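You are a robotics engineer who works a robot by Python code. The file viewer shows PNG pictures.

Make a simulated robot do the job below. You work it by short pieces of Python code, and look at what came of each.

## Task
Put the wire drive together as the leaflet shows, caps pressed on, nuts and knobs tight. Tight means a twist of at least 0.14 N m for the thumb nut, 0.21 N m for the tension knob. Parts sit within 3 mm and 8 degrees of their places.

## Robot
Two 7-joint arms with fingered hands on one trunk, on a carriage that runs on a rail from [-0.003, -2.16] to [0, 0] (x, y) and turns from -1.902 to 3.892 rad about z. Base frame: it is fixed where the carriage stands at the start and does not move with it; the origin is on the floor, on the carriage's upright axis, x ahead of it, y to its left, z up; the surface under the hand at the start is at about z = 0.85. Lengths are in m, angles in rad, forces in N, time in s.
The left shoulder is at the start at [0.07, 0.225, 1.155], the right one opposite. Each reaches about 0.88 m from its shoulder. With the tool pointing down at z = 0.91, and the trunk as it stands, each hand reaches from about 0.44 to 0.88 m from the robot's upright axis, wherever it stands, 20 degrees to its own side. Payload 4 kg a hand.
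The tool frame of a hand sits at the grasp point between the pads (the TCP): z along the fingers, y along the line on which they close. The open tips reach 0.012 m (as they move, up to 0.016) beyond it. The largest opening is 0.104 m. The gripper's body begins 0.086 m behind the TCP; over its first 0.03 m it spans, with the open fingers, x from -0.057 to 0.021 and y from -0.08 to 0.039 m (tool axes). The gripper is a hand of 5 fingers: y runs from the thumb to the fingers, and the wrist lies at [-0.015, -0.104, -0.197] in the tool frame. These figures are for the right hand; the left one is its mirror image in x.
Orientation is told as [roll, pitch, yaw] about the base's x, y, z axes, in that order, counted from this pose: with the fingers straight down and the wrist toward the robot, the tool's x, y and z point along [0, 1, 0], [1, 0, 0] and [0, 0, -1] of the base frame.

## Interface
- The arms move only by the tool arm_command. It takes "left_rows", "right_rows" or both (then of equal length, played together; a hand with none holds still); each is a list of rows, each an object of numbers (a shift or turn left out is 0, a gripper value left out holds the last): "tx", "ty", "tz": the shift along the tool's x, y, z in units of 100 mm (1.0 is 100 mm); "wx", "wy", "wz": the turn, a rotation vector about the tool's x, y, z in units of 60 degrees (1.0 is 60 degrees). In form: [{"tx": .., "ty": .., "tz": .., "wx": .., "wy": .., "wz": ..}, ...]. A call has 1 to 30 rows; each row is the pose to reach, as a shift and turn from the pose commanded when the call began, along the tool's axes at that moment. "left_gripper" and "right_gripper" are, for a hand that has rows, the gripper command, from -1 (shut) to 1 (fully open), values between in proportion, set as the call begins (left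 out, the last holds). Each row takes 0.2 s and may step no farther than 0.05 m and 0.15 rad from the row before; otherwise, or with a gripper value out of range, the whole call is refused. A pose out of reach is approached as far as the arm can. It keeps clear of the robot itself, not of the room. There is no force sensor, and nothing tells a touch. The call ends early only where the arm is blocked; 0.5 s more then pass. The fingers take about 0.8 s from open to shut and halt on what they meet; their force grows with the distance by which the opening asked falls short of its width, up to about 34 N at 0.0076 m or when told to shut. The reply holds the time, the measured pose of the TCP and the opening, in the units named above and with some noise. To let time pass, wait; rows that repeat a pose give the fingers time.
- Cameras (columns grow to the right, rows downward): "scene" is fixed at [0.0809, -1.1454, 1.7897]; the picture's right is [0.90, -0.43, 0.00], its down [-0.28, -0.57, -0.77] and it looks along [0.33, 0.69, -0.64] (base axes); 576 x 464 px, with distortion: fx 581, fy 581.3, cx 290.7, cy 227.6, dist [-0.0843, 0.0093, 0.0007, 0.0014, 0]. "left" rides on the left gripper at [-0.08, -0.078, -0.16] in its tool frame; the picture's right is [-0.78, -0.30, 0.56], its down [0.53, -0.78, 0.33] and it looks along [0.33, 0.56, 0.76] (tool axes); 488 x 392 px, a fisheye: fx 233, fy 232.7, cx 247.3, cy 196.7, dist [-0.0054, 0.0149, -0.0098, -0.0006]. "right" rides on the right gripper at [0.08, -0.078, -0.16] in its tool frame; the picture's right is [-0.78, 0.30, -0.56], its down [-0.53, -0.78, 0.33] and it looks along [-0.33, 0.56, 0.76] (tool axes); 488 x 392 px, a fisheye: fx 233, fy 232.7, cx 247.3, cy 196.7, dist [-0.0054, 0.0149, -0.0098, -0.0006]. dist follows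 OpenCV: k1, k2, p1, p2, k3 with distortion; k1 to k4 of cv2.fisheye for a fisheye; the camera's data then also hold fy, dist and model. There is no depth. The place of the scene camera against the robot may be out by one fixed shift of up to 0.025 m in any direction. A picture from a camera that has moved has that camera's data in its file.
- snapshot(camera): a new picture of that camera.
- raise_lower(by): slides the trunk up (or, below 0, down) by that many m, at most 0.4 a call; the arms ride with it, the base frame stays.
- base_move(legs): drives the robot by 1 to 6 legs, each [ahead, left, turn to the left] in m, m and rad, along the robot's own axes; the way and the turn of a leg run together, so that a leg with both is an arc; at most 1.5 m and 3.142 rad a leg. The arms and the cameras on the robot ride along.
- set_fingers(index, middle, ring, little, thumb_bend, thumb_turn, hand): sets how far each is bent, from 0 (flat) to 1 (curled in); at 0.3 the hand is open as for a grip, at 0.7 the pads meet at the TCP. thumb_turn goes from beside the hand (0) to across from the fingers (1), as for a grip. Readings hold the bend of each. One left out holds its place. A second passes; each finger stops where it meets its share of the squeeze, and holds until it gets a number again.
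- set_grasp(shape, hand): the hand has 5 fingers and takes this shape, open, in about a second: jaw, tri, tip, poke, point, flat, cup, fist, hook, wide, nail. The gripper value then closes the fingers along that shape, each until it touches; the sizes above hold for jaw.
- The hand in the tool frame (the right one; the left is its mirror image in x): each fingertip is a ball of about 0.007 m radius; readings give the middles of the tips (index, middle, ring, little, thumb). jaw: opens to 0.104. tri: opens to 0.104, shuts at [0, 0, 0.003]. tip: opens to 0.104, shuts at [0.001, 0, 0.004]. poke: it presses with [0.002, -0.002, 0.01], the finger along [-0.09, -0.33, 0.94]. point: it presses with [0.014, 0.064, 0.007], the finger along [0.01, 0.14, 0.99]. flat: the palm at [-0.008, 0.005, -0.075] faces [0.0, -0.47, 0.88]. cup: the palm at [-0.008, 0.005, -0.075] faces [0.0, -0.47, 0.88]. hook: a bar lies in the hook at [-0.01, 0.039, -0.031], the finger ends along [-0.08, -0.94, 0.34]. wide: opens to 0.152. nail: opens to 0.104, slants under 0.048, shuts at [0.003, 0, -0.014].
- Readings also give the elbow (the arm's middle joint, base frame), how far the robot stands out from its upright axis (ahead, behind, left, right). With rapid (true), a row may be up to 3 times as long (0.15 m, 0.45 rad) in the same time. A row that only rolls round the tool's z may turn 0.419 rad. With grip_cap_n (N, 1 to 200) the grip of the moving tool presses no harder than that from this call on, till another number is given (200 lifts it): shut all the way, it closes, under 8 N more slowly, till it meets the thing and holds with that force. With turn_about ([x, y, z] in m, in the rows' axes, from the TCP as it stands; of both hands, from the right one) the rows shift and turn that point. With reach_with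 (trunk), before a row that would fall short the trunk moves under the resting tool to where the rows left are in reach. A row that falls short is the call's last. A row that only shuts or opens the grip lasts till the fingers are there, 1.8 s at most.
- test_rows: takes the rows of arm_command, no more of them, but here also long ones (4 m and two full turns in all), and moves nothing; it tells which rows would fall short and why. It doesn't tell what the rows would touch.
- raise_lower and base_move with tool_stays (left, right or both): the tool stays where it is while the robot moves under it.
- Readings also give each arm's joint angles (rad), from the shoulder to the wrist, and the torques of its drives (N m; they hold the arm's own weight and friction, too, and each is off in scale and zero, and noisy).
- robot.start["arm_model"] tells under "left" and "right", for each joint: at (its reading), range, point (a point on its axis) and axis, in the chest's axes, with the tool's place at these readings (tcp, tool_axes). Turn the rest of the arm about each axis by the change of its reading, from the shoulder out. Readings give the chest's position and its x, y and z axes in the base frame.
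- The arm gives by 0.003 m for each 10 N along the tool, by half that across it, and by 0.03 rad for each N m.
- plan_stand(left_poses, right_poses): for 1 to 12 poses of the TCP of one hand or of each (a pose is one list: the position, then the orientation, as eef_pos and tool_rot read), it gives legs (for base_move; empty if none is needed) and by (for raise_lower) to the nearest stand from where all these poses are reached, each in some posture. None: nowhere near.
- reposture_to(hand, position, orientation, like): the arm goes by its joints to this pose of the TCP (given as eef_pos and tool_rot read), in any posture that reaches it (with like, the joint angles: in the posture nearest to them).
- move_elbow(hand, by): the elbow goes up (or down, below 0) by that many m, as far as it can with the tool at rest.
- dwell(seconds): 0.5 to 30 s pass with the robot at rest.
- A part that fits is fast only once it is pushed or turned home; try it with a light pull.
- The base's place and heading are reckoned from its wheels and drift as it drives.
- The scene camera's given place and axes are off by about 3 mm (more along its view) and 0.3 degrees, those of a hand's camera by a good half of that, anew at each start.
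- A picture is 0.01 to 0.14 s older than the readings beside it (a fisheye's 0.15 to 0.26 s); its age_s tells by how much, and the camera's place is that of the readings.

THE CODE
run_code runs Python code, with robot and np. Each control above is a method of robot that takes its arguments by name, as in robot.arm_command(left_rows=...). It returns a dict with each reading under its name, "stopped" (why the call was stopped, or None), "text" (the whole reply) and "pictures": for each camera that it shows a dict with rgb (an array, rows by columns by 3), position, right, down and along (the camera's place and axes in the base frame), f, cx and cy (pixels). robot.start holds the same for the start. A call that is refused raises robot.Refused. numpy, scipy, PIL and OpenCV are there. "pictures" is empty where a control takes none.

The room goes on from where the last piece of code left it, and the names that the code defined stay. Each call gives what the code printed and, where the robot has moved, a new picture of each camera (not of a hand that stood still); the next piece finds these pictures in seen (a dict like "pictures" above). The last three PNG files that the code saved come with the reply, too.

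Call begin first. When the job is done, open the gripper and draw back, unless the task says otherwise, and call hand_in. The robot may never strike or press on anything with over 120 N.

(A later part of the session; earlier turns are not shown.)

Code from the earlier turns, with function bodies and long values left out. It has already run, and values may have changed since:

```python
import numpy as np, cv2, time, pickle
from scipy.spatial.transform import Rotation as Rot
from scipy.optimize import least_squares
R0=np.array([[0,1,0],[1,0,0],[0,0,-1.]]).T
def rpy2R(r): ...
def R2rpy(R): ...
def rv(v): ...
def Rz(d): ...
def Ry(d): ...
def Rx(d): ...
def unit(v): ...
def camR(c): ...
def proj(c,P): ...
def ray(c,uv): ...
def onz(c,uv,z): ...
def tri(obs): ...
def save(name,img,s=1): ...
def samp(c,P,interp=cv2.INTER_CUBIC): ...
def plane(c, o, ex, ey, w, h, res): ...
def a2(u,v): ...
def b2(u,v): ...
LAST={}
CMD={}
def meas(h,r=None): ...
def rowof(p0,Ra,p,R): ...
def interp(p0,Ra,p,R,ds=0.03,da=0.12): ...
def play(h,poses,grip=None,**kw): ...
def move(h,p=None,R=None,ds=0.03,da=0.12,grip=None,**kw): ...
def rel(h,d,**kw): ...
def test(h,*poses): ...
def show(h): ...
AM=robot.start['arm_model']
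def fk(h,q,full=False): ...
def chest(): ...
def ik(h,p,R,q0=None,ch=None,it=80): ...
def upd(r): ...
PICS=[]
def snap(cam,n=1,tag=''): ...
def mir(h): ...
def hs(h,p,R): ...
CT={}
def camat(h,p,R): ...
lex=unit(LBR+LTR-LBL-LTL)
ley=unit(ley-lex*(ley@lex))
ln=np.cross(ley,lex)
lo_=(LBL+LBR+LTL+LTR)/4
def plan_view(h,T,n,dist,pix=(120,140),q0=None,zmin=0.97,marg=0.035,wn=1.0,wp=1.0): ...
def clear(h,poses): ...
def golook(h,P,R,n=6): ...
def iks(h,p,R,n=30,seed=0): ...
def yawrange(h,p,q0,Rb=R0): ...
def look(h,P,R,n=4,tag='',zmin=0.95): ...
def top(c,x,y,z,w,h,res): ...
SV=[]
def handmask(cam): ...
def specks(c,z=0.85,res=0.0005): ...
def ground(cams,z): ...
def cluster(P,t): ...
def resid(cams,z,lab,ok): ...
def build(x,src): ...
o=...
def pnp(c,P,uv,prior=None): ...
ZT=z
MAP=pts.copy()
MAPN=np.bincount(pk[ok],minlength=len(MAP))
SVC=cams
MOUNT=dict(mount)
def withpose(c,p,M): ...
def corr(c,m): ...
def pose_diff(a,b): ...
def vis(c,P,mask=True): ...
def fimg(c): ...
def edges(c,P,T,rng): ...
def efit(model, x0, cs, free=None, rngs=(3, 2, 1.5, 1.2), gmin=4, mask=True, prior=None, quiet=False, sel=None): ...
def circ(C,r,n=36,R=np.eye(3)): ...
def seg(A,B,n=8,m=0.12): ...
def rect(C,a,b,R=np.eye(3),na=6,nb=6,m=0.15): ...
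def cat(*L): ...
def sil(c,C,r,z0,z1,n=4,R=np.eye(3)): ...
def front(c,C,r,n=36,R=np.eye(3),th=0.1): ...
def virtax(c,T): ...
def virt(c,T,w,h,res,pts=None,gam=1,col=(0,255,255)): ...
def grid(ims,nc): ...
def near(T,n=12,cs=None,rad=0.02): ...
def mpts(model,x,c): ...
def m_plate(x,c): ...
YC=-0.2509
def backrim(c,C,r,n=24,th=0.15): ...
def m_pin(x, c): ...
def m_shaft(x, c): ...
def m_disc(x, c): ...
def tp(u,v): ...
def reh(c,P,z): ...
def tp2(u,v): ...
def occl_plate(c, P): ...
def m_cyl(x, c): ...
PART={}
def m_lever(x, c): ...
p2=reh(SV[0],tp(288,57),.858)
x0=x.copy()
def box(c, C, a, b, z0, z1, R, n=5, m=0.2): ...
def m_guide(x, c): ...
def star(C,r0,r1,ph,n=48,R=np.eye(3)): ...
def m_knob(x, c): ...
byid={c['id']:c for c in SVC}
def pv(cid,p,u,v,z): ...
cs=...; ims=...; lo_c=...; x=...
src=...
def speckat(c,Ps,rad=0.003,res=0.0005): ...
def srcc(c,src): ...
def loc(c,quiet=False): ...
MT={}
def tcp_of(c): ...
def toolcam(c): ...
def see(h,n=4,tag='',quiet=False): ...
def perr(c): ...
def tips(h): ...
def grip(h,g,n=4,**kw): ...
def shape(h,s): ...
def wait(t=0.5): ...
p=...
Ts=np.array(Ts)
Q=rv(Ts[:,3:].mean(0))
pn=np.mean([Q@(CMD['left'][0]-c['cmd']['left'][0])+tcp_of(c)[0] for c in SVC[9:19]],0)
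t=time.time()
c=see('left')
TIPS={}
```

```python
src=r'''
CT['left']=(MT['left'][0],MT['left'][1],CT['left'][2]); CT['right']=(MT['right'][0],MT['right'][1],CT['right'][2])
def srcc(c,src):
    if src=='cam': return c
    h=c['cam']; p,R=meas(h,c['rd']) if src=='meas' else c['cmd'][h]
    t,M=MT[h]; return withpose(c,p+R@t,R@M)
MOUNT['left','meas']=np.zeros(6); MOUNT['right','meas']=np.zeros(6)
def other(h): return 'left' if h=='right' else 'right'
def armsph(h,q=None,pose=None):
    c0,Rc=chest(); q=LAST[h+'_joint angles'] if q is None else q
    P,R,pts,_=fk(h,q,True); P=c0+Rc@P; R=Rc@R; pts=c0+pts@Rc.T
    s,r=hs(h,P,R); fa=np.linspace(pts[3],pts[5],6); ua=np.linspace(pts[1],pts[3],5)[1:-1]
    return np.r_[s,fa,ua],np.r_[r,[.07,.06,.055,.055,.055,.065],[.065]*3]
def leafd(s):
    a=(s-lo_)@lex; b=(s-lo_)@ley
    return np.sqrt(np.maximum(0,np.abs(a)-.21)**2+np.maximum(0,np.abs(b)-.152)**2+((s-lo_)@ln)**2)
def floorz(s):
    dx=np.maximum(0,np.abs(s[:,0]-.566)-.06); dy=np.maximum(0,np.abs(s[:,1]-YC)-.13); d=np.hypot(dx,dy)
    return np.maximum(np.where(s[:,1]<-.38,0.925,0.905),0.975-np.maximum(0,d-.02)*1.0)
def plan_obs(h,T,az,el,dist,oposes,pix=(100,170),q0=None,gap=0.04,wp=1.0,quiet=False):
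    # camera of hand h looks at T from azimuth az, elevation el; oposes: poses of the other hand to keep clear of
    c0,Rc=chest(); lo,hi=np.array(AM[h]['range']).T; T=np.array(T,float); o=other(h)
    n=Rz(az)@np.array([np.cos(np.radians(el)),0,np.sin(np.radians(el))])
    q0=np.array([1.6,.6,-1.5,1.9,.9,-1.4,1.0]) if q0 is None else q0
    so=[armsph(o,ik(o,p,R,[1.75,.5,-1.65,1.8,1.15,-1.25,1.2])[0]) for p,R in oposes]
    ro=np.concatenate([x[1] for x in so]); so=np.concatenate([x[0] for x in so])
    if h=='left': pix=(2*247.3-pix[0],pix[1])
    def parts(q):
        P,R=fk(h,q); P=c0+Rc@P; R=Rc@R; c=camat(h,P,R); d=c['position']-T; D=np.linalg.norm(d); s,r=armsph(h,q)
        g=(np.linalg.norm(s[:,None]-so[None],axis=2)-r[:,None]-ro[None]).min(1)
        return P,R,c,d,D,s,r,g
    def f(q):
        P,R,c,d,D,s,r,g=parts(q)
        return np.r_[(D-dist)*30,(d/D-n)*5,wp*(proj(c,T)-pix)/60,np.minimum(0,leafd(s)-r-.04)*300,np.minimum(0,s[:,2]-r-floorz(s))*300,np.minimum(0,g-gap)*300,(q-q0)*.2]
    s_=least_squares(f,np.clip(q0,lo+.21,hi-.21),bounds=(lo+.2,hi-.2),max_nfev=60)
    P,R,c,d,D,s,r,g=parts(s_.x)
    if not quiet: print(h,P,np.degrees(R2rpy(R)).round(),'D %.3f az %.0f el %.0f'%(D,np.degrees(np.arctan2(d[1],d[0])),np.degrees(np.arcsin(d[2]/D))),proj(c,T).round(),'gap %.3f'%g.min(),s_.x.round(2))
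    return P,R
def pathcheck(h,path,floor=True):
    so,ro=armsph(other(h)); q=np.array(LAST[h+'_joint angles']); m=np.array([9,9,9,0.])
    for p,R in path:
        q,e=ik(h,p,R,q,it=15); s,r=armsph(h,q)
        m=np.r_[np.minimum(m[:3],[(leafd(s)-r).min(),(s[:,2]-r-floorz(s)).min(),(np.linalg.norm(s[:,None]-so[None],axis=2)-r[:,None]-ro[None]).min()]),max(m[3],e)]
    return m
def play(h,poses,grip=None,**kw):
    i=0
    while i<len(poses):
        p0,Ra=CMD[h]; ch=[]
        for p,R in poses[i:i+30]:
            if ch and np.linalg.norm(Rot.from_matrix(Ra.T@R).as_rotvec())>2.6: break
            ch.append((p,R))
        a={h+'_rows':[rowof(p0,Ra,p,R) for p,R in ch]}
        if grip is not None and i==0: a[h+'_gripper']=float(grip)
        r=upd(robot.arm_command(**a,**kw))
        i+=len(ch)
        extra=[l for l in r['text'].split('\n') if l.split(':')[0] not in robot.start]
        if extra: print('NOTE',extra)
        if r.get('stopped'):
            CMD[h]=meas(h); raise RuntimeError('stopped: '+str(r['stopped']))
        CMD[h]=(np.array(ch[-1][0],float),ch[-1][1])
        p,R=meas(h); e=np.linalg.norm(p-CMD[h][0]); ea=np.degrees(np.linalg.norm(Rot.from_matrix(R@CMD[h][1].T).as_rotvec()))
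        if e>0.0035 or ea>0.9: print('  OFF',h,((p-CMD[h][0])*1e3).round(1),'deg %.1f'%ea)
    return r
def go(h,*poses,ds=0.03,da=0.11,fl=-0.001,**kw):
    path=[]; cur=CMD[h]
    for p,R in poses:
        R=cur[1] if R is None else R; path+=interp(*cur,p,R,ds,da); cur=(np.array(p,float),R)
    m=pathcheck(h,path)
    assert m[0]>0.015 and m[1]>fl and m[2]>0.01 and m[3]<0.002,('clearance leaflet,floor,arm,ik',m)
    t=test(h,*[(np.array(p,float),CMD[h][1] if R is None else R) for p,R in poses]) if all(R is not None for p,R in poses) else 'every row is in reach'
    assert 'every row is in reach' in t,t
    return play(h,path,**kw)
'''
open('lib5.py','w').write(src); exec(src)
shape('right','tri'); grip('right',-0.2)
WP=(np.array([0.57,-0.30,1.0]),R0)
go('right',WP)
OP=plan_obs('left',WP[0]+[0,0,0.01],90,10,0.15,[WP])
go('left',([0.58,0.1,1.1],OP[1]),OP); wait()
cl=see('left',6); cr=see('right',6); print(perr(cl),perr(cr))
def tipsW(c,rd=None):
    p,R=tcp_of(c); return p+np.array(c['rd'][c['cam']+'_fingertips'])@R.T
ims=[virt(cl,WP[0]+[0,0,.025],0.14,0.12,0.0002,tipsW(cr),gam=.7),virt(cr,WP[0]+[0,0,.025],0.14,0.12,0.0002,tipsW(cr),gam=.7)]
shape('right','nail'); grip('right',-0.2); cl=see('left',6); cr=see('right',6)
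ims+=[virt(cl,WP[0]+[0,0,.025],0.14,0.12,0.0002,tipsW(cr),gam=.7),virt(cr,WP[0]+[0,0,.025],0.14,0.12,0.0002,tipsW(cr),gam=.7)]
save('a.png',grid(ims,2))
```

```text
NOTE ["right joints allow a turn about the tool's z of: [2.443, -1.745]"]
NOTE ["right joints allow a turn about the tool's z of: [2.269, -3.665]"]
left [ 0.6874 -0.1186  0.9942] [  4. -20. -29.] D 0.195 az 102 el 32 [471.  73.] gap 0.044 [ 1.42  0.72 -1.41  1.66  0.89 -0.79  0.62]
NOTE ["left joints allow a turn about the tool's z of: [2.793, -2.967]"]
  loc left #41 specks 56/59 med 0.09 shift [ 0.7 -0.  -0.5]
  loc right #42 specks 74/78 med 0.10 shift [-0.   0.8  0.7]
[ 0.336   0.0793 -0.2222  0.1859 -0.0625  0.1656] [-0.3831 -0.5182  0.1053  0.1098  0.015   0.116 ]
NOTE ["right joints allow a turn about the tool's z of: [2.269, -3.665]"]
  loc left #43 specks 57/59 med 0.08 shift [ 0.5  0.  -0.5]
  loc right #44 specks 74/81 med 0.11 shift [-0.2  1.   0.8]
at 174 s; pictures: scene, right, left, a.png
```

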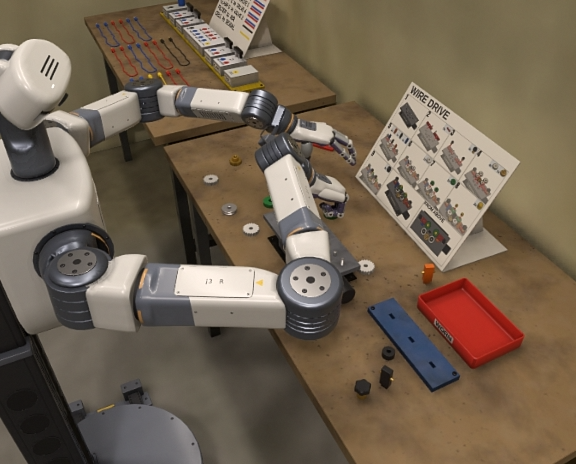

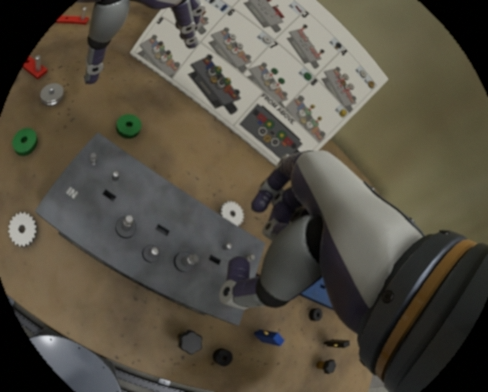

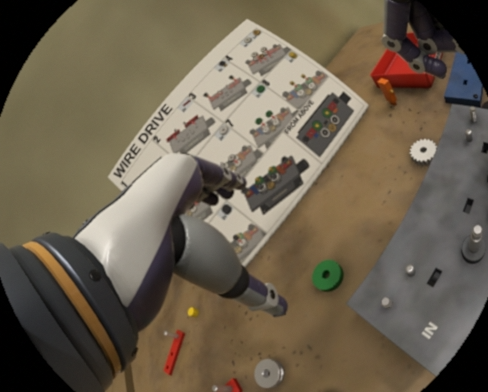

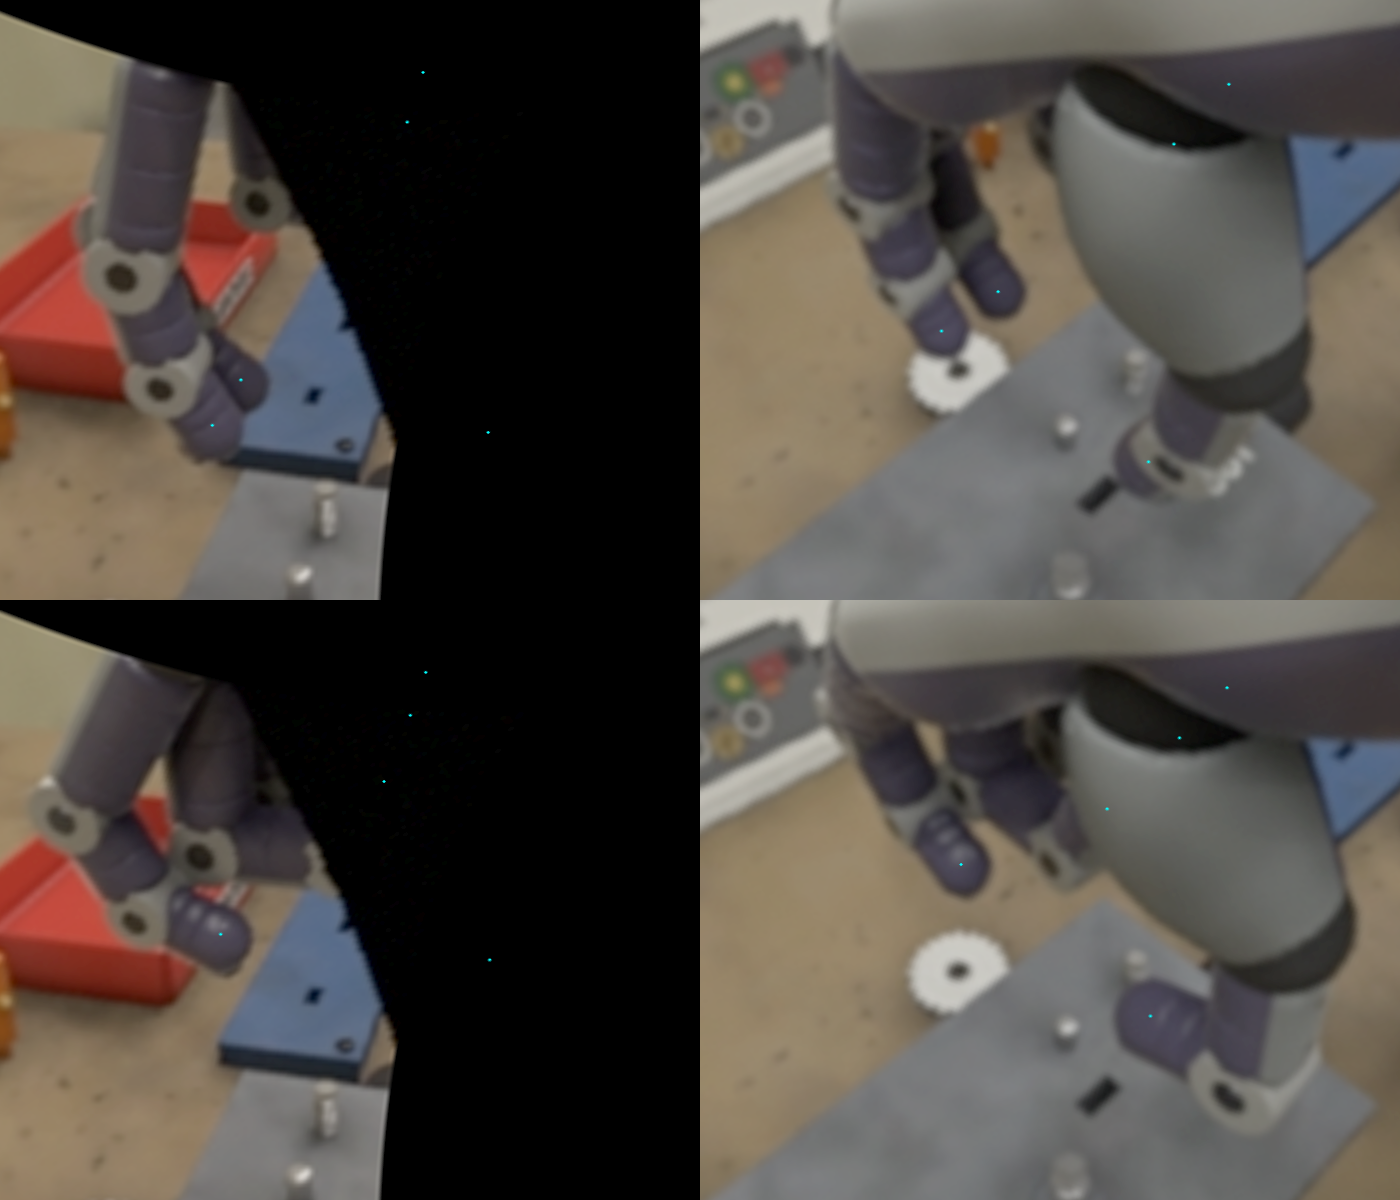

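```python
s=open('lib5.py').read().replace("if l.split(':')[0] not in robot.start]","if l.split(':')[0] not in robot.start and 'joints allow' not in l]")
s=s.replace("wp*(proj(c,T)-pix)/60,","wp*(proj(c,T)-pix)/60,max(0,np.linalg.norm(proj(c,T)-pix)-45)/8,")
open('lib5.py','w').write(s); exec(s)
shape('right','tri')
go('left',([0.60,0.10,1.08],R0))
move('right',[0.57,-0.30,0.99])
for d in[(0,0,0),(0,0,-2),(0,0,-2),(.3,0,0),(.3,0,0),(0,.3,0),(0,.3,0),(-.6,-.6,0),(0,0,-5),(0,0,-5),(0,0,0),(0,0,14)]:
    rel('right',np.array(d)*1e-3); c=see('right',3,quiet=True); print(d,perr(c).round(2),c['nin'],((meas('right')[0]-CMD['right'][0])*1e3).round(1),LAST['chest position'])
```

```text
(0, 0, 0) [-0.25 -0.33 -0.04  0.12 -0.05  0.09] 82 [-1.  -0.2  0.4] [-0.0003, -0.2317, 1.1578]
(0, 0, -2) [-0.36 -0.16  1.35  0.1  -0.01  0.11] 81 [-1.3  0.   0.7] [-0.0002, -0.2318, 1.1578]
(0, 0, -2) [-0.42 -0.05  1.23  0.11  0.    0.12] 83 [-0.2 -0.1  0.8] [-0.0001, -0.2318, 1.1578]
(0.3, 0, 0) [-0.59 -0.07  0.29  0.14  0.04  0.11] 81 [-0.6 -0.2  0.8] [-0.0002, -0.2318, 1.1578]
(0.3, 0, 0) [-0.94 -0.13  0.49  0.12  0.01  0.11] 85 [ 0.2 -0.2  0.3] [-0.0002, -0.2318, 1.1578]
(0, 0.3, 0) [-0.01 -0.76  0.55  0.1   0.    0.11] 79 [ 0.3 -0.5  0.3] [-0.0002, -0.2318, 1.1578]
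(0, 0.3, 0) [ 0.17 -0.85  0.49  0.1   0.02  0.09] 82 [ 0.7 -0.   1.4] [-0.0002, -0.2318, 1.1578]
(-0.6, -0.6, 0) [ 0.81  0.22  0.48  0.1  -0.01  0.12] 82 [ 0.  -0.7  1. ] [-0.0002, -0.2318, 1.1578]
(0, 0, -5) [-0.3   0.01  0.24  0.09 -0.04  0.1 ] 78 [ 0.2  0.8 -0.6] [-0.0002, -0.2318, 1.1578]
(0, 0, -5) [ 0.58 -0.5   0.46  0.07 -0.04  0.1 ] 76 [ 0.3 -0.2  0.5] [-0.0002, -0.2318, 1.1578]
(0, 0, 0) [ 0.46 -0.36 -0.08  0.08 -0.03  0.1 ] 77 [ 0.2 -0.2  0.4] [-0.0002, -0.2318, 1.1578]
(0, 0, 14) [-0.64 -0.01 -2.75  0.12  0.03  0.11] 85 [-0.3  0.6 -0.6] [-0.0005, -0.2317, 1.1577]
at 184 s; pictures: scene, right, left
```

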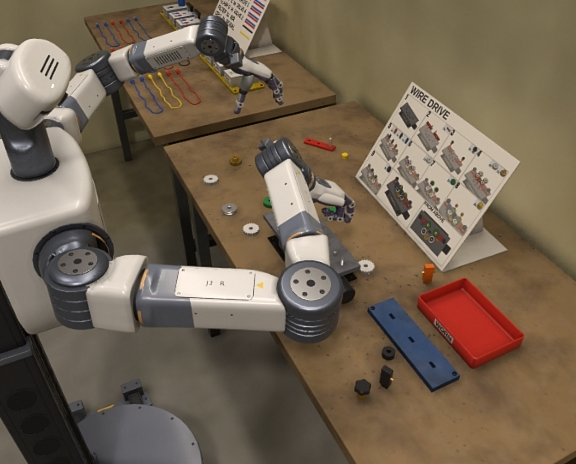

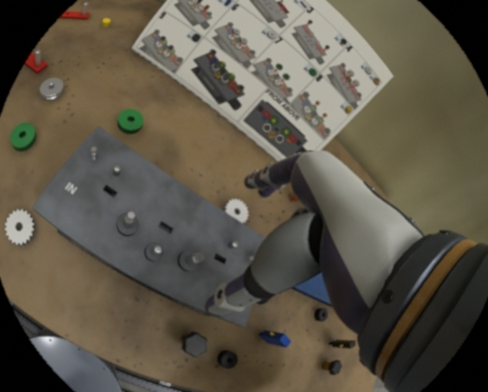

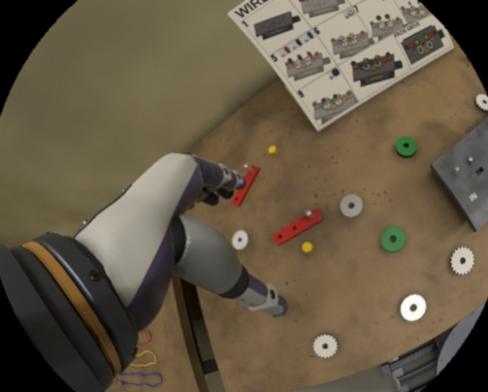

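```python
for d in[(0,0,0),(0,0,0),(0,0,-2),(0,0,-2),(.3,0,0),(.3,0,0),(0,.3,0),(0,.3,0),(-.6,-.6,0),(0,0,-5),(0,0,-5),(0,0,0),(0,0,14)]:
    rel('right',np.array(d)*1e-3); wait(0.6); c=see('right',3,quiet=True); e1=perr(c); wait(1.0); c=see('right',3,quiet=True)
    print(d,e1[:3].round(2),perr(c).round(2),c['nin'],((meas('right')[0]-CMD['right'][0])*1e3).round(1),LAST['time'])
```

```text
(0, 0, 0) [-0.19 -0.03 -0.1 ] [-0.28 -0.06 -0.13  0.1   0.01  0.11] 86 [ 0.6 -0.  -0.4] 185.5
(0, 0, 0) [-0.33 -0.08 -0.09] [-0.36 -0.04 -0.08  0.09 -0.    0.1 ] 83 [ 0.6 -0.  -0.4] 187.4
(0, 0, -2) [-0.49  0.03 -0.19] [-0.46  0.02 -0.14  0.1  -0.02  0.11] 82 [-1.6  0.4  0.1] 189.7
(0, 0, -2) [ 0.48 -0.36 -0.42] [ 0.46 -0.43 -0.41  0.1  -0.03  0.1 ] 84 [-0.4  1.  -1. ] 192.0
(0.3, 0, 0) [ 0.15 -0.39 -0.37] [ 0.2  -0.36 -0.35  0.1  -0.01  0.11] 86 [-0.7  1.  -1. ] 193.8
(0.3, 0, 0) [-0.17 -0.38 -0.4 ] [-0.12 -0.36 -0.41  0.1  -0.02  0.11] 81 [-1.   1.  -1.1] 195.7
(0, 0.3, 0) [-0.12 -0.66 -0.4 ] [-0.13 -0.62 -0.38  0.09 -0.02  0.1 ] 79 [-1.   0.7 -1.1] 197.6
(0, 0.3, 0) [ 0.3  -0.06 -0.33] [ 0.32 -0.04 -0.37  0.09 -0.01  0.11] 82 [-0.1  0.4  0.3] 199.7
(-0.6, -0.6, 0) [ 0.54 -0.43 -0.41] [ 0.51 -0.38 -0.41  0.11  0.    0.11] 81 [ 0.2 -0.9  0.4] 201.8
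(0, 0, -5) [ 0.51 -0.24 -0.1 ] [ 0.53 -0.16 -0.04  0.1  -0.    0.11] 79 [ 0.3  0.5 -0.6] 204.0
(0, 0, -5) [ 0.57 -0.13  0.56] [ 0.6  -0.13  0.6   0.1  -0.02  0.11] 78 [ 1.4  0.9 -0.4] 206.2
(0, 0, 0) [ 0.66 -0.11  0.59] [ 0.62 -0.13  0.58  0.1  -0.02  0.11] 79 [ 1.3  0.9 -0.4] 208.0
(0, 0, 14) [ 0.41 -0.26  0.54] [ 0.56 -0.31  0.48  0.11  0.02  0.11] 81 [ 0.9 -0.4  1. ] 210.3
at 210 s; pictures: scene
```

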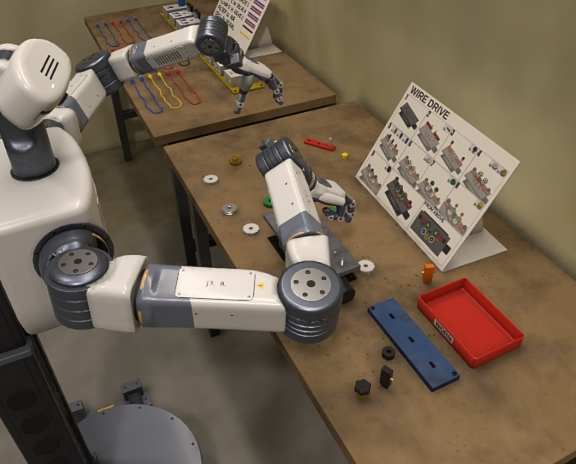

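```python
src=r'''
def gval(w): return float(np.clip(2*w/0.104-1,-1,1))
def Y(d): return Rz(d)@R0
def yawof(R): return np.degrees(R2rpy(R)[2])
def hand_caps(c):
    # capsules of the three working fingers of the hand that carries c, base frame
    p,R=tcp_of(c); t=np.array(c['rd'][c['cam']+'_fingertips']); L=[]
    for i,sg in((0,1),(1,1),(4,-1)):
        a=t[i]
        if a[2]<-0.03: continue
        b=a+[0,sg*0.010,-0.016]; d=b+[0,sg*0.008,-0.05]
        L+=[(p+R@a,p+R@b,0.0075 if sg>0 else 0.0087),(p+R@b,p+R@d,0.009 if sg>0 else 0.011)]
    return L
def unocc(c,P,caps,m=0.0012):
    ok=np.ones(len(P),bool); d=c['position']-P; d/=np.linalg.norm(d,axis=1)[:,None]
    for a,b,r in caps:
        for s in np.linspace(0,1,max(2,int(np.linalg.norm(b-a)/0.004))):
            q=a+(b-a)*s-P; t=(q*d).sum(1).clip(0); ok&=np.linalg.norm(q-t[:,None]*d,axis=1)>r+m
    return ok
def look2(h,n=4,both=True):
    wait(0.6); c=see(h,n,quiet=True); o=see(other(h),n,quiet=True) if both else None
    print(f"  {h} #{c['id']} err",perr(c).round(2),'specks',c['nin'],o['nin'] if both else '','w',LAST[h+'_gripper_width'])
    return c,o
'''
open('lib6.py','w').write(src); exec(src)
go('right',([0.56,-0.55,1.08],R0))
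shape('left','tri'); grip('left',gval(0.035))
x=PART['lever1']; yl=np.degrees(x[3]); u=np.array([np.cos(x[3]),np.sin(x[3]),0])
gp=np.r_[x[:2],0]-u*0.004; Rg=Y(yl+90)
go('left',(gp+[0,0,0.95],Rg))
move('left',gp+[0,0,0.875],ds=0.015)
c,_=look2('left',both=False)
x2=efit(m_lever,x,[c],[0,1,3],mask=False,sel=lambda k,P:unocc(k,P,hand_caps(c)))
save('a.png',virt(c,x[:3],0.14,0.11,0.00016,np.r_[mpts(m_lever,x,c),tipsW(c)[[0,1,4]]],gam=.7))
```

```text
left #83 err [-0.46 -0.67  0.34  0.1  -0.17 -0.17] specks 49  w 0.0348
  fit [ 0.6812  0.1232  0.8575 -1.5781  0.0532  0.0449  0.0238  0.032   0.0401  0.0038  0.0053  0.0279] n 68 views 1 mad 0.23
at 219 s; pictures: scene, right, left, a.png
```

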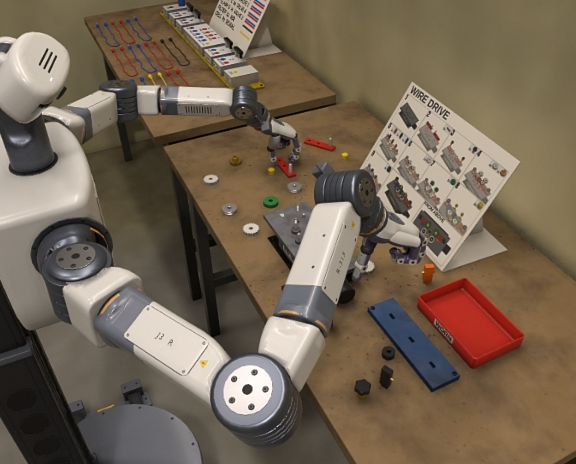

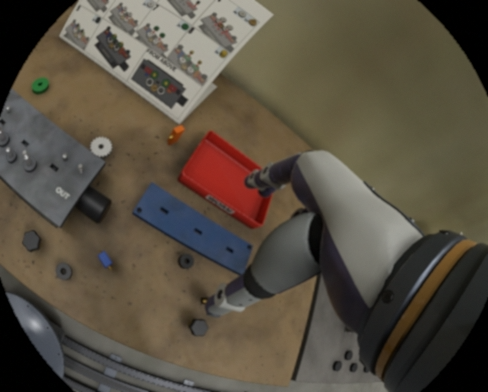

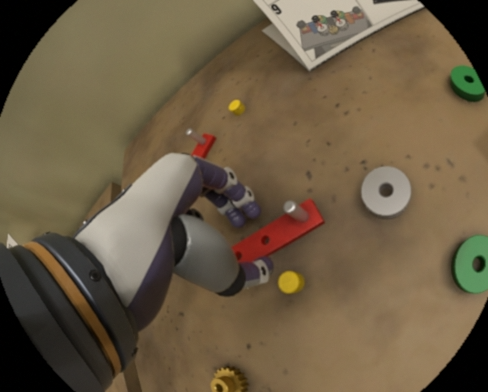

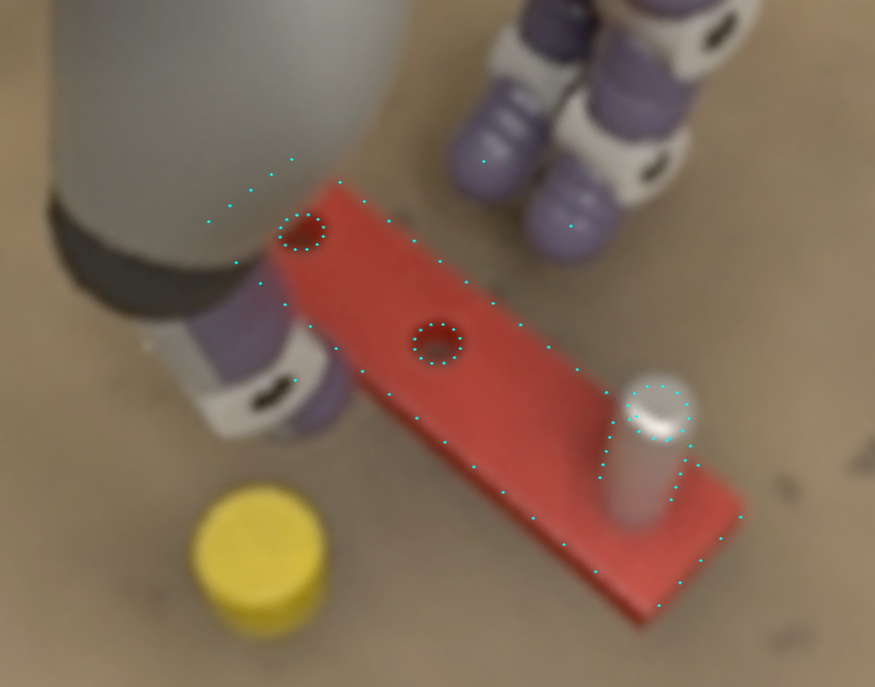

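```python
gp=np.r_[x[:2],0]-u*0.011
move('left',gp+[0,0,0.868],ds=0.008); move('left',gp+[0,0,ZT+0.011],ds=0.004)
c,_=look2('left',both=False); print(tips('left')[[0,1,4]]*1e3)
grip('left',-1,n=6,grip_cap_n=12)
c1,_=look2('left',both=False); print(tips('left')[[0,1,4]]*1e3)
rel('left',[0,0,0.03],ds=0.005)
c2,_=look2('left',both=False); print(tips('left')[[0,1,4]]*1e3)
save('a.png',grid([virt(k,tcp_of(k)[0]-[0,0,.005],0.13,0.10,0.00025,gam=.7) for k in(c,c1,c2)],3))
```

```text
left #84 err [-0.51  0.08  1.25  0.09 -0.15 -0.17] specks 45  w 0.0344
[[ -9.2  24.3   3.9]
 [  9.4  24.2   3.8]
 [  0.8 -24.7   3.5]]
  left #85 err [-0.68 -0.24  1.75  0.07 -0.14 -0.2 ] specks 46  w 0.016
[[ -7.9  14.1   3.7]
 [  8.5  14.    3.9]
 [ -0.7 -19.9   3.3]]
  left #86 err [-0.03  0.13  0.83  0.1  -0.15 -0.16] specks 49  w 0.01
[[ -7.6   9.4   4. ]
 [  9.6   9.2   3.2]
 [  0.3 -14.3   3.6]]
at 226 s; pictures: scene, left, a.png
```

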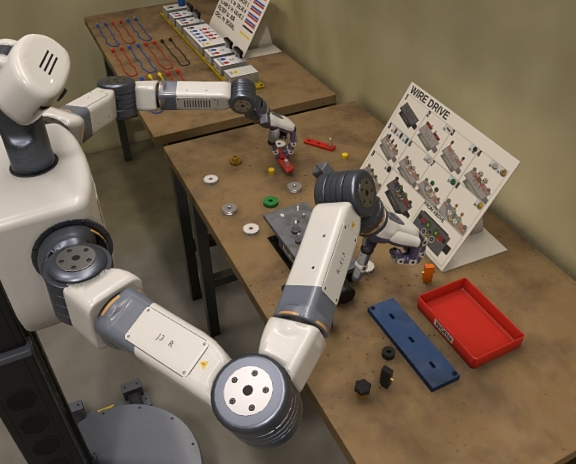

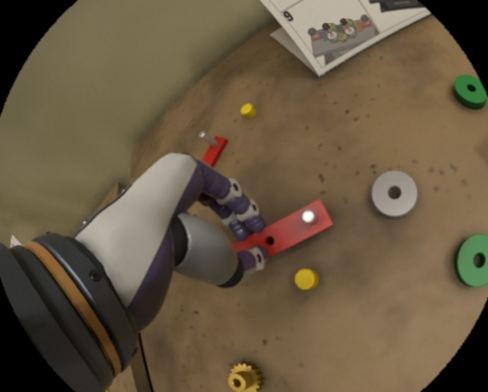

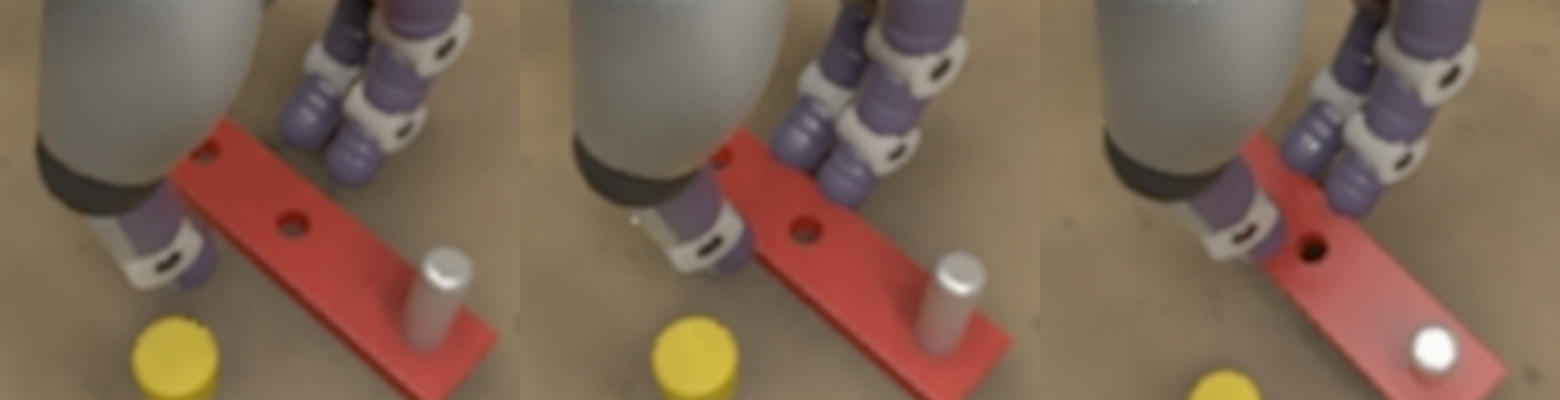

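```python
def m_lever6(x,c): # pivot hole (top face) xyz, rotvec
    R=rv(x[3:6]); C=x[:3]; pin=C+R@[.04,0,0]
    return cat(box(c,C+R@[.004,0,0],.098,.024,-.008,0,R,n=(16,5,2),m=.08),circ(C,.0038,12,R)[:2],circ(C+R@[-.032,0,0],.0038,12,R)[:2],sil(c,pin,.0047,0.002,.026,5,R),backrimR(c,pin+R@[0,0,.0275],.0045,R))
def backrimR(c,C,r,R,n=16,th=0.15):
    P,T,u=circ(C,r,n,R); d=c['position']-P; return P,T,(u*d).sum(1)<th*np.linalg.norm(d,axis=1)
ims=[]
for k,dz,tilt in((c1,0,0),(c2,0.028,-25)):
    x0=np.r_[x[:2],0.858+dz,Rot.from_matrix(Ry(tilt)@rv([0,0,x[3]])).as_rotvec()]
    y=efit(m_lever6,x0,[k],rngs=(6,4,3,2,1.5),mask=False,sel=lambda kk,P:unocc(kk,P,hand_caps(k)))
    p,R=tcp_of(k); print('tool',R.T@(y[:3]-p)*1e3,'up',rv(y[3:])[:,2], 'tips',(tipsW(k)[[0,1,4]]-y[:3])@rv(y[3:])*1e3)
    ims.append(virt(k,p-[0,0.01,.005],0.11,0.10,0.00015,np.r_[mpts(m_lever6,y,k),tipsW(k)[[0,1,4]]],gam=.7))
save('a.png',grid(ims,2))
```

```text
Traceback (most recent call last):
  File "code33", line 10, in <module>
    y=efit(m_lever6,x0,[k],rngs=(6,4,3,2,1.5),mask=False,sel=lambda kk,P:unocc(kk,P,hand_caps(k)))
  File "code33", line 4, in m_lever6
    return cat(box(c,C+R@[.004,0,0],.098,.024,-.008,0,R,n=(16,5,2),m=.08),circ(C,.0038,12,R)[:2],circ(C+R@[-.032,0,0],.0038,12,R)[:2],sil(c,pin,.0047,0.002,.026,5,R),backrimR(c,pin+R@[0,0,.0275],.0045,R))
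               ~~~^^^^^^^^^^^^^^^^^^^^^^^^^^^^^^^^^^^^^^^^^^^^^^^^^^^^^^^
  File "code26", line 12, in box
    nn=max(2,int(n*abs(ext[k][1]-ext[k][0])/0.02)); nn=[4,3,8][k] if n==5 else n[k]
                 ~^~~~~~~~~~~~~~~~~~~~~~~~~
TypeError: can't multiply sequence by non-int of type 'float'
at 226 s; pictures: none, as the robot has not moved
```

```python
src=r'''
def box(c,C,a,b,z0,z1,R,n=(4,3,8),m=0.2):
    C=np.array(C); cp=R.T@(c['position']-C); L=[]
    fv={(0,1):cp[0]>a/2,(0,-1):cp[0]<-a/2,(1,1):cp[1]>b/2,(1,-1):cp[1]<-b/2,(2,1):cp[2]>z1,(2,-1):cp[2]<z0}
    ext=[(-a/2,a/2),(-b/2,b/2),(z0,z1)]
    for k in range(3):
        i,j=[t for t in range(3) if t!=k]
        for si in(-1,1):
            for sj in(-1,1):
                A=np.zeros(3); A[i]=ext[i][int(si>0)]; A[j]=ext[j][int(sj>0)]; B=A.copy(); A[k],B[k]=ext[k]
                P,T=seg(C+R@A,C+R@B,n[k],m); L.append((P,T,np.full(n[k],bool(fv[i,si] or fv[j,sj]))))
    return cat(*L)
'''
open('lib7.py','w').write(src); exec(src)
ims=[]
for k,dz,tilt in((c1,0,0),(c2,0.028,-25)):
    x0=np.r_[x[:2],0.858+dz,Rot.from_matrix(Ry(tilt)@rv([0,0,x[3]])).as_rotvec()]
    y=efit(m_lever6,x0,[k],rngs=(6,4,3,2,1.5),mask=False,sel=lambda kk,P:unocc(kk,P,hand_caps(k)))
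    p,R=tcp_of(k); print('tool',R.T@(y[:3]-p)*1e3,'up',rv(y[3:])[:,2], 'tips',(tipsW(k)[[0,1,4]]-y[:3])@rv(y[3:])*1e3)
    ims.append(virt(k,p-[0,0.01,.005],0.11,0.10,0.00015,np.r_[mpts(m_lever6,y,k),tipsW(k)[[0,1,4]]],gam=.7))
save('a.png',grid(ims,2))
```

```text
fit [ 0.6797  0.1234  0.8566 -0.0261  0.0278 -1.5555] n 80 views 1 mad 0.24
tool [-10.4571  -0.8595   6.2478] up [ 0.0343 -0.0008  0.9994] tips [[ -2.2108  14.9108   3.098 ]
 [-18.6087  15.1975   2.9053]
 [-10.1956 -18.9053   2.2519]]
  fit [ 0.6882  0.1262  0.869   0.5835 -0.5056 -1.4316] n 36 views 1 mad 0.21
tool [-7.9725  6.8993 23.0277] up [-0.6437 -0.0694  0.7621] tips [[ -0.5588  14.1973  12.9061]
 [-17.7235  15.4747  12.3948]
 [-10.5087  -3.1942  27.8324]]
at 226 s; pictures: a.png
```

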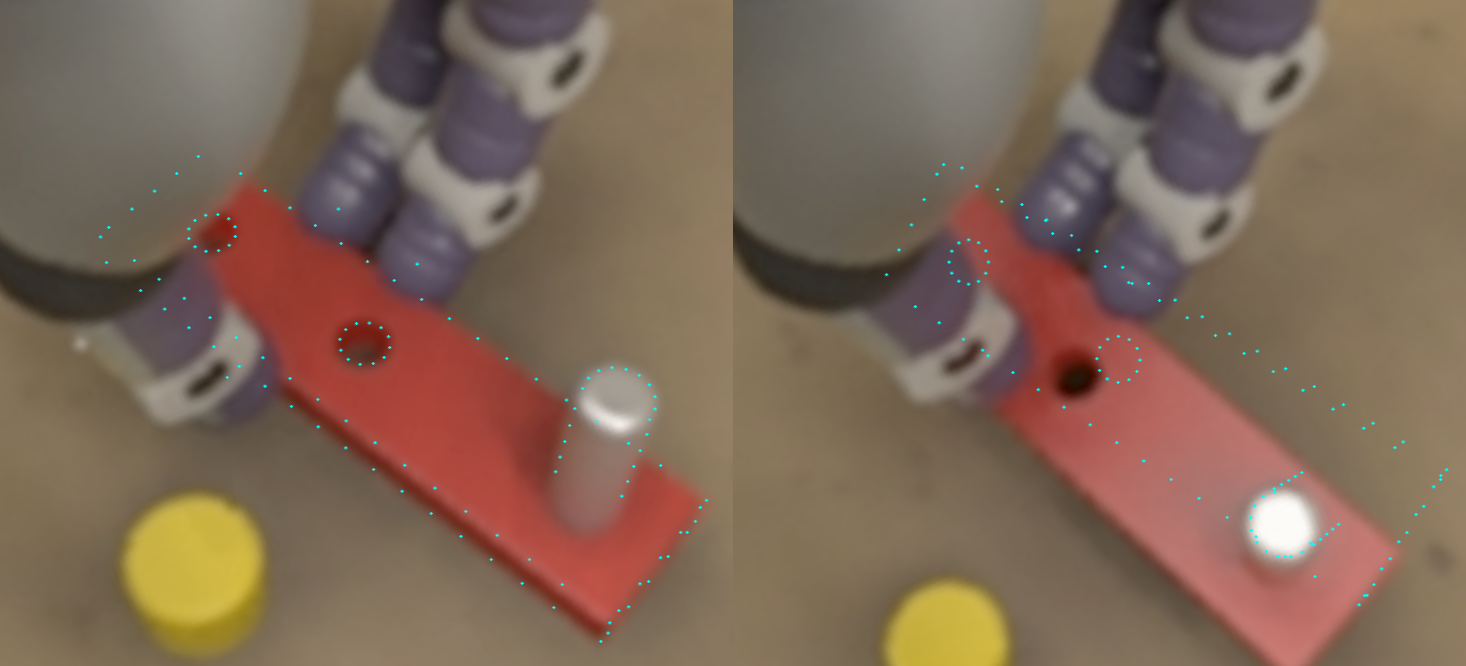

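```python
rel('left',[0,0,-0.017],ds=0.005)
T=CMD['left'][0]-[0,0,0.005]
OP=plan_obs('right',T,-90,25,0.17,[CMD['left']],pix=(110,160))
go('right',([0.6,-0.35,1.1],OP[1]),OP)
c,o=look2('left',6)
save('a.png',grid([virt(k,T+[0,0,.01],0.11,0.09,0.00015,tipsW(c)[[0,1,4]],gam=.7) for k in(c,o)],2))
```

```text
right [0.756  0.02   0.9873] [-54. -32.  91.] D 0.245 az -116 el 25 [ 90. 119.] gap 0.040 [ 1.27 -0.2  -1.38  0.67 -0.31  0.03  0.75]
Traceback (most recent call last):
  File "code35", line 5, in <module>
    go('right',([0.6,-0.35,1.1],OP[1]),OP)
    ~~^^^^^^^^^^^^^^^^^^^^^^^^^^^^^^^^^^^^
AssertionError: ('clearance leaflet,floor,arm,ik', array([ 0.0946, -0.0183,  0.039 ,  0.0001]))
at 227 s; pictures: scene, left
```

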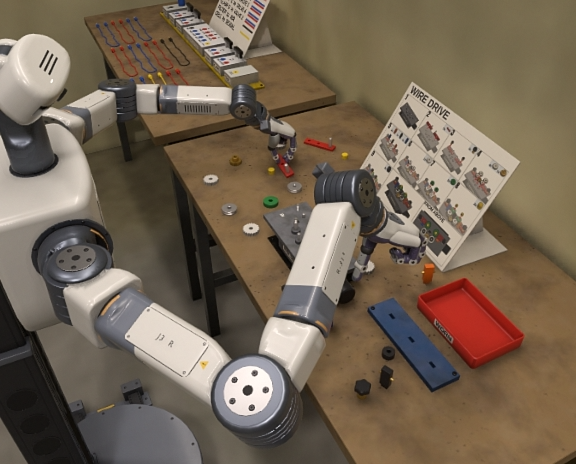

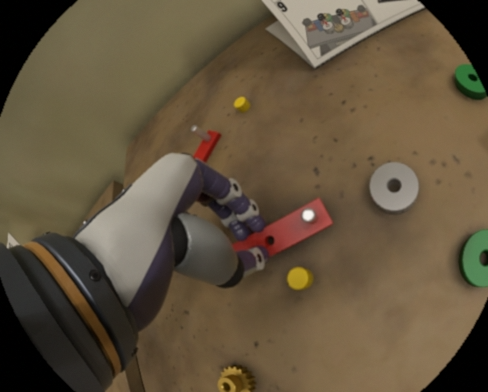

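```python
rel('left',[0,0,-0.006],ds=0.002); c,_=look2('left',both=False)
for w in(0.012,0.018,0.024,0.03,0.036):
    grip('left',gval(w),n=2); print(LAST['left_gripper_width'])
rel('left',[0,0,0.03],ds=0.006)
c2,_=look2('left',both=False)
y=efit(m_lever,x,[c2],[0,1,3],rngs=(8,6,4,3,2,1.5),mask=False,sel=lambda k,P:unocc(k,P,hand_caps(c2)))
save('a.png',grid([virt(k,x[:3],0.14,0.11,0.0002,mpts(m_lever,y,k),gam=.7) for k in(c,c2)],2))
```

```text
left #87 err [ 0.23 -0.21  0.3   0.03 -0.14 -0.15] specks 49  w 0.01
0.0126
0.0192
0.0251
0.0301
0.0354
  left #88 err [ 0.03  0.1   0.51  0.1  -0.18 -0.16] specks 52  w 0.0354
  fit [ 0.6772  0.1233  0.8575 -1.5979  0.0532  0.0449  0.0238  0.032   0.0401  0.0038  0.0053  0.0279] n 66 views 1 mad 0.19
at 235 s; pictures: scene, left, a.png
```

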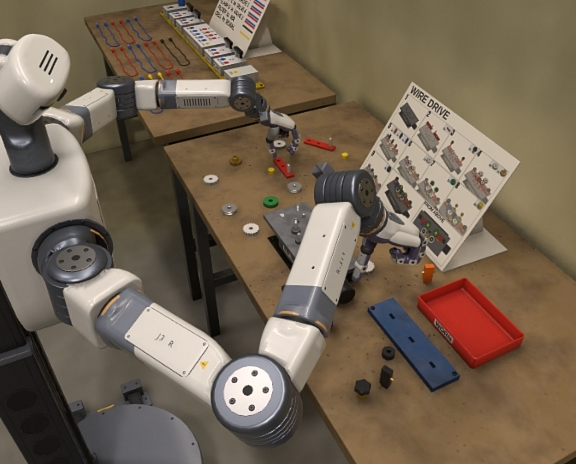

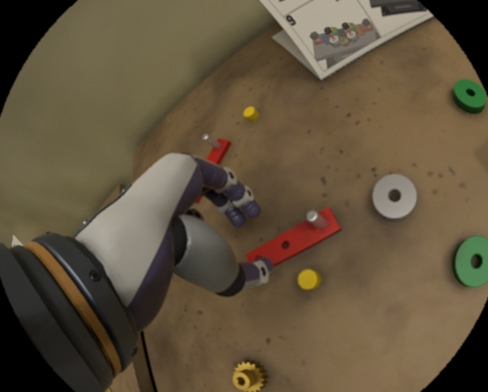

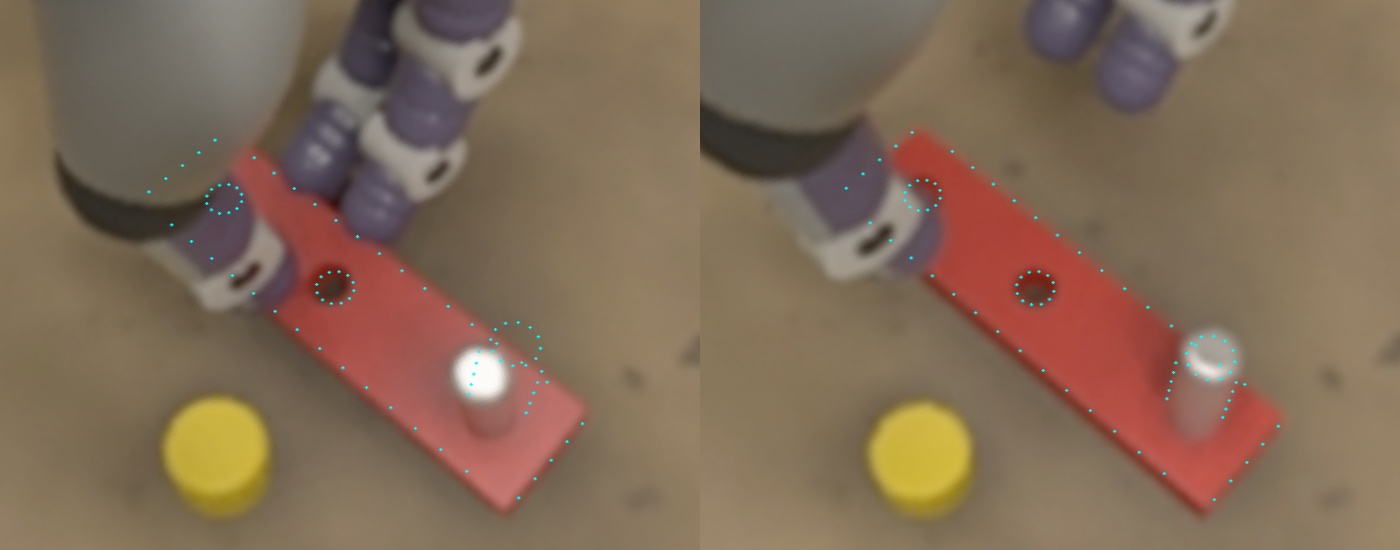

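```python
PART['lever1']=y
go('left',([0.67,0.12,0.94],None),([0.55,0.085,0.94],R0))
for s,z0 in(('tri',0.0145),('nail',-0.002)):
    move('left',[0.55,0.085,0.90],ds=0.015); shape('left',s); grip('left',gval(0.03))
    move('left',[0.55,0.085,ZT+z0+0.004],ds=0.01)
    for dz in(0,-1.5,-3,-4.5,-6):
        move('left',[0.55,0.085,ZT+z0+dz*1e-3]); wait(0.6); c=see('left',2,quiet=True); p,R=tcp_of(c)
        print(s,'cmd %.1f true %.2f'%(z0*1e3+dz,(p[2]-ZT)*1e3),'tips',(tips('left')[[0,1,4]]*1e3).round(1).tolist(),'h',((tipsW(c)[[0,1,4],2]-ZT)*1e3).round(1),LAST['left_joint torques'][:4])
move('left',[0.55,0.085,0.90],ds=0.015)
```

```text
tri cmd 14.5 true 15.28 tips [[-8.2, 22.1, 3.8], [9.0, 22.2, 4.5], [0.1, -23.6, 3.6]] h [11.5 10.8 11.6] [11.63, 5.59, 7.19, 2.09]
tri cmd 13.0 true 14.31 tips [[-8.2, 22.1, 3.8], [9.0, 22.2, 4.5], [0.1, -23.6, 3.6]] h [10.5  9.9 10.7] [11.55, 5.1, 7.88, 2.51]
tri cmd 11.5 true 12.66 tips [[-8.2, 22.1, 3.8], [8.8, 22.4, 3.4], [0.1, -23.6, 3.6]] h [8.9 9.3 9. ] [10.83, 5.09, 7.44, 2.28]
tri cmd 10.0 true 12.01 tips [[-8.4, 17.2, 3.6], [8.3, 16.6, 3.4], [-0.4, -12.8, 0.5]] h [ 8.4  8.7 11.5] [11.04, 4.76, 6.62, 1.35]
  OFF left [0.2 0.1 4. ] deg 0.3
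tri cmd 8.5 true 12.29 tips [[-8.0, 23.1, 4.6], [8.4, 21.3, 4.2], [-0.2, -24.7, 3.1]] h [7.8 8.2 9.1] [8.29, 5.5, 4.76, 2.78]
nail cmd -2.0 true -1.65 tips [[-2.3, 22.1, -14.8], [9.0, -3.9, -47.1], [-1.7, -23.0, -14.3]] h [13.2 45.5 12.6] [11.6, 5.26, 7.0, 2.5]
nail cmd -3.5 true -2.56 tips [[-2.3, 22.1, -14.8], [9.0, -3.9, -47.1], [-1.7, -23.0, -14.3]] h [12.3 44.5 11.7] [11.63, 5.49, 7.53, 2.54]
nail cmd -5.0 true -4.59 tips [[-2.3, 22.1, -14.8], [9.0, -3.9, -47.1], [-1.7, -23.0, -14.3]] h [10.2 42.5  9.7] [11.72, 5.77, 7.33, 1.9]
nail cmd -6.5 true -5.63 tips [[-2.3, 22.1, -14.8], [9.0, -3.9, -47.1], [-1.7, -23.0, -14.3]] h [ 9.2 41.5  8.6] [11.61, 5.71, 7.29, 2.12]
nail cmd -8.0 true -6.46 tips [[-2.3, 22.1, -14.8], [9.0, -3.9, -47.1], [-1.7, -23.0, -14.3]] h [ 8.4 40.6  7.7] [10.33, 5.87, 6.49, 2.07]
at 260 s; pictures: scene, left
```

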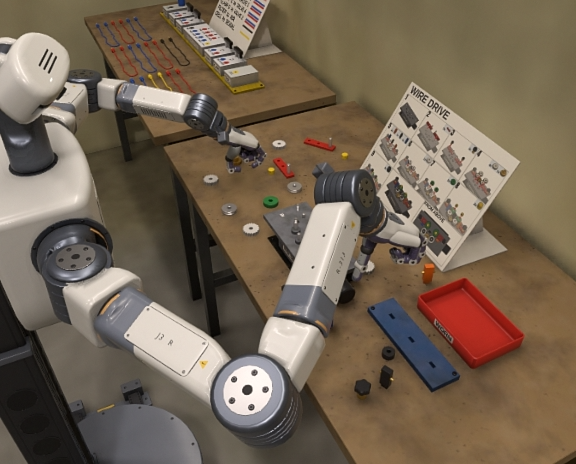

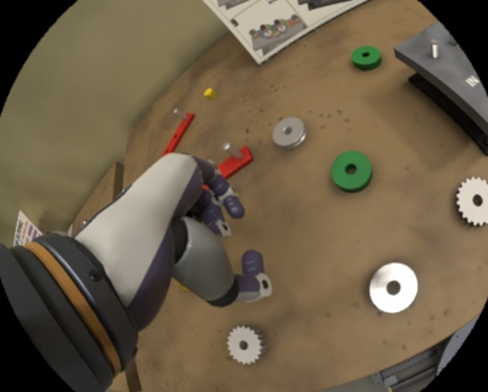

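```python
x=PART['lever1']; yl=np.degrees(x[3]); u=np.array([np.cos(x[3]),np.sin(x[3]),0]); Rg=Y(yl+90)
gp=np.r_[x[:2],0]+u*0.008+Rg[:,0]*0.002
grip('left',gval(0.034))
move('left',[0.55,0.085,0.93]); move('left',gp+[0,0,0.93],Rg); move('left',gp+[0,0,ZT+0.012],ds=0.012)
c,_=look2('left',both=False); print(tips('left')[[0,1,4]]*1e3)
save('a.png',virt(c,x[:3],0.14,0.11,0.0002,tipsW(c)[[0,4]],gam=.7))
```

```text
left #99 err [ 0.02 -0.42  0.44  0.13 -0.19  0.01] specks 46  w 0.0341
[[ -2.3  24.5 -13.7]
 [  9.   -3.9 -47.1]
 [ -2.2 -25.  -14.9]]
at 266 s; pictures: scene, left, a.png
```

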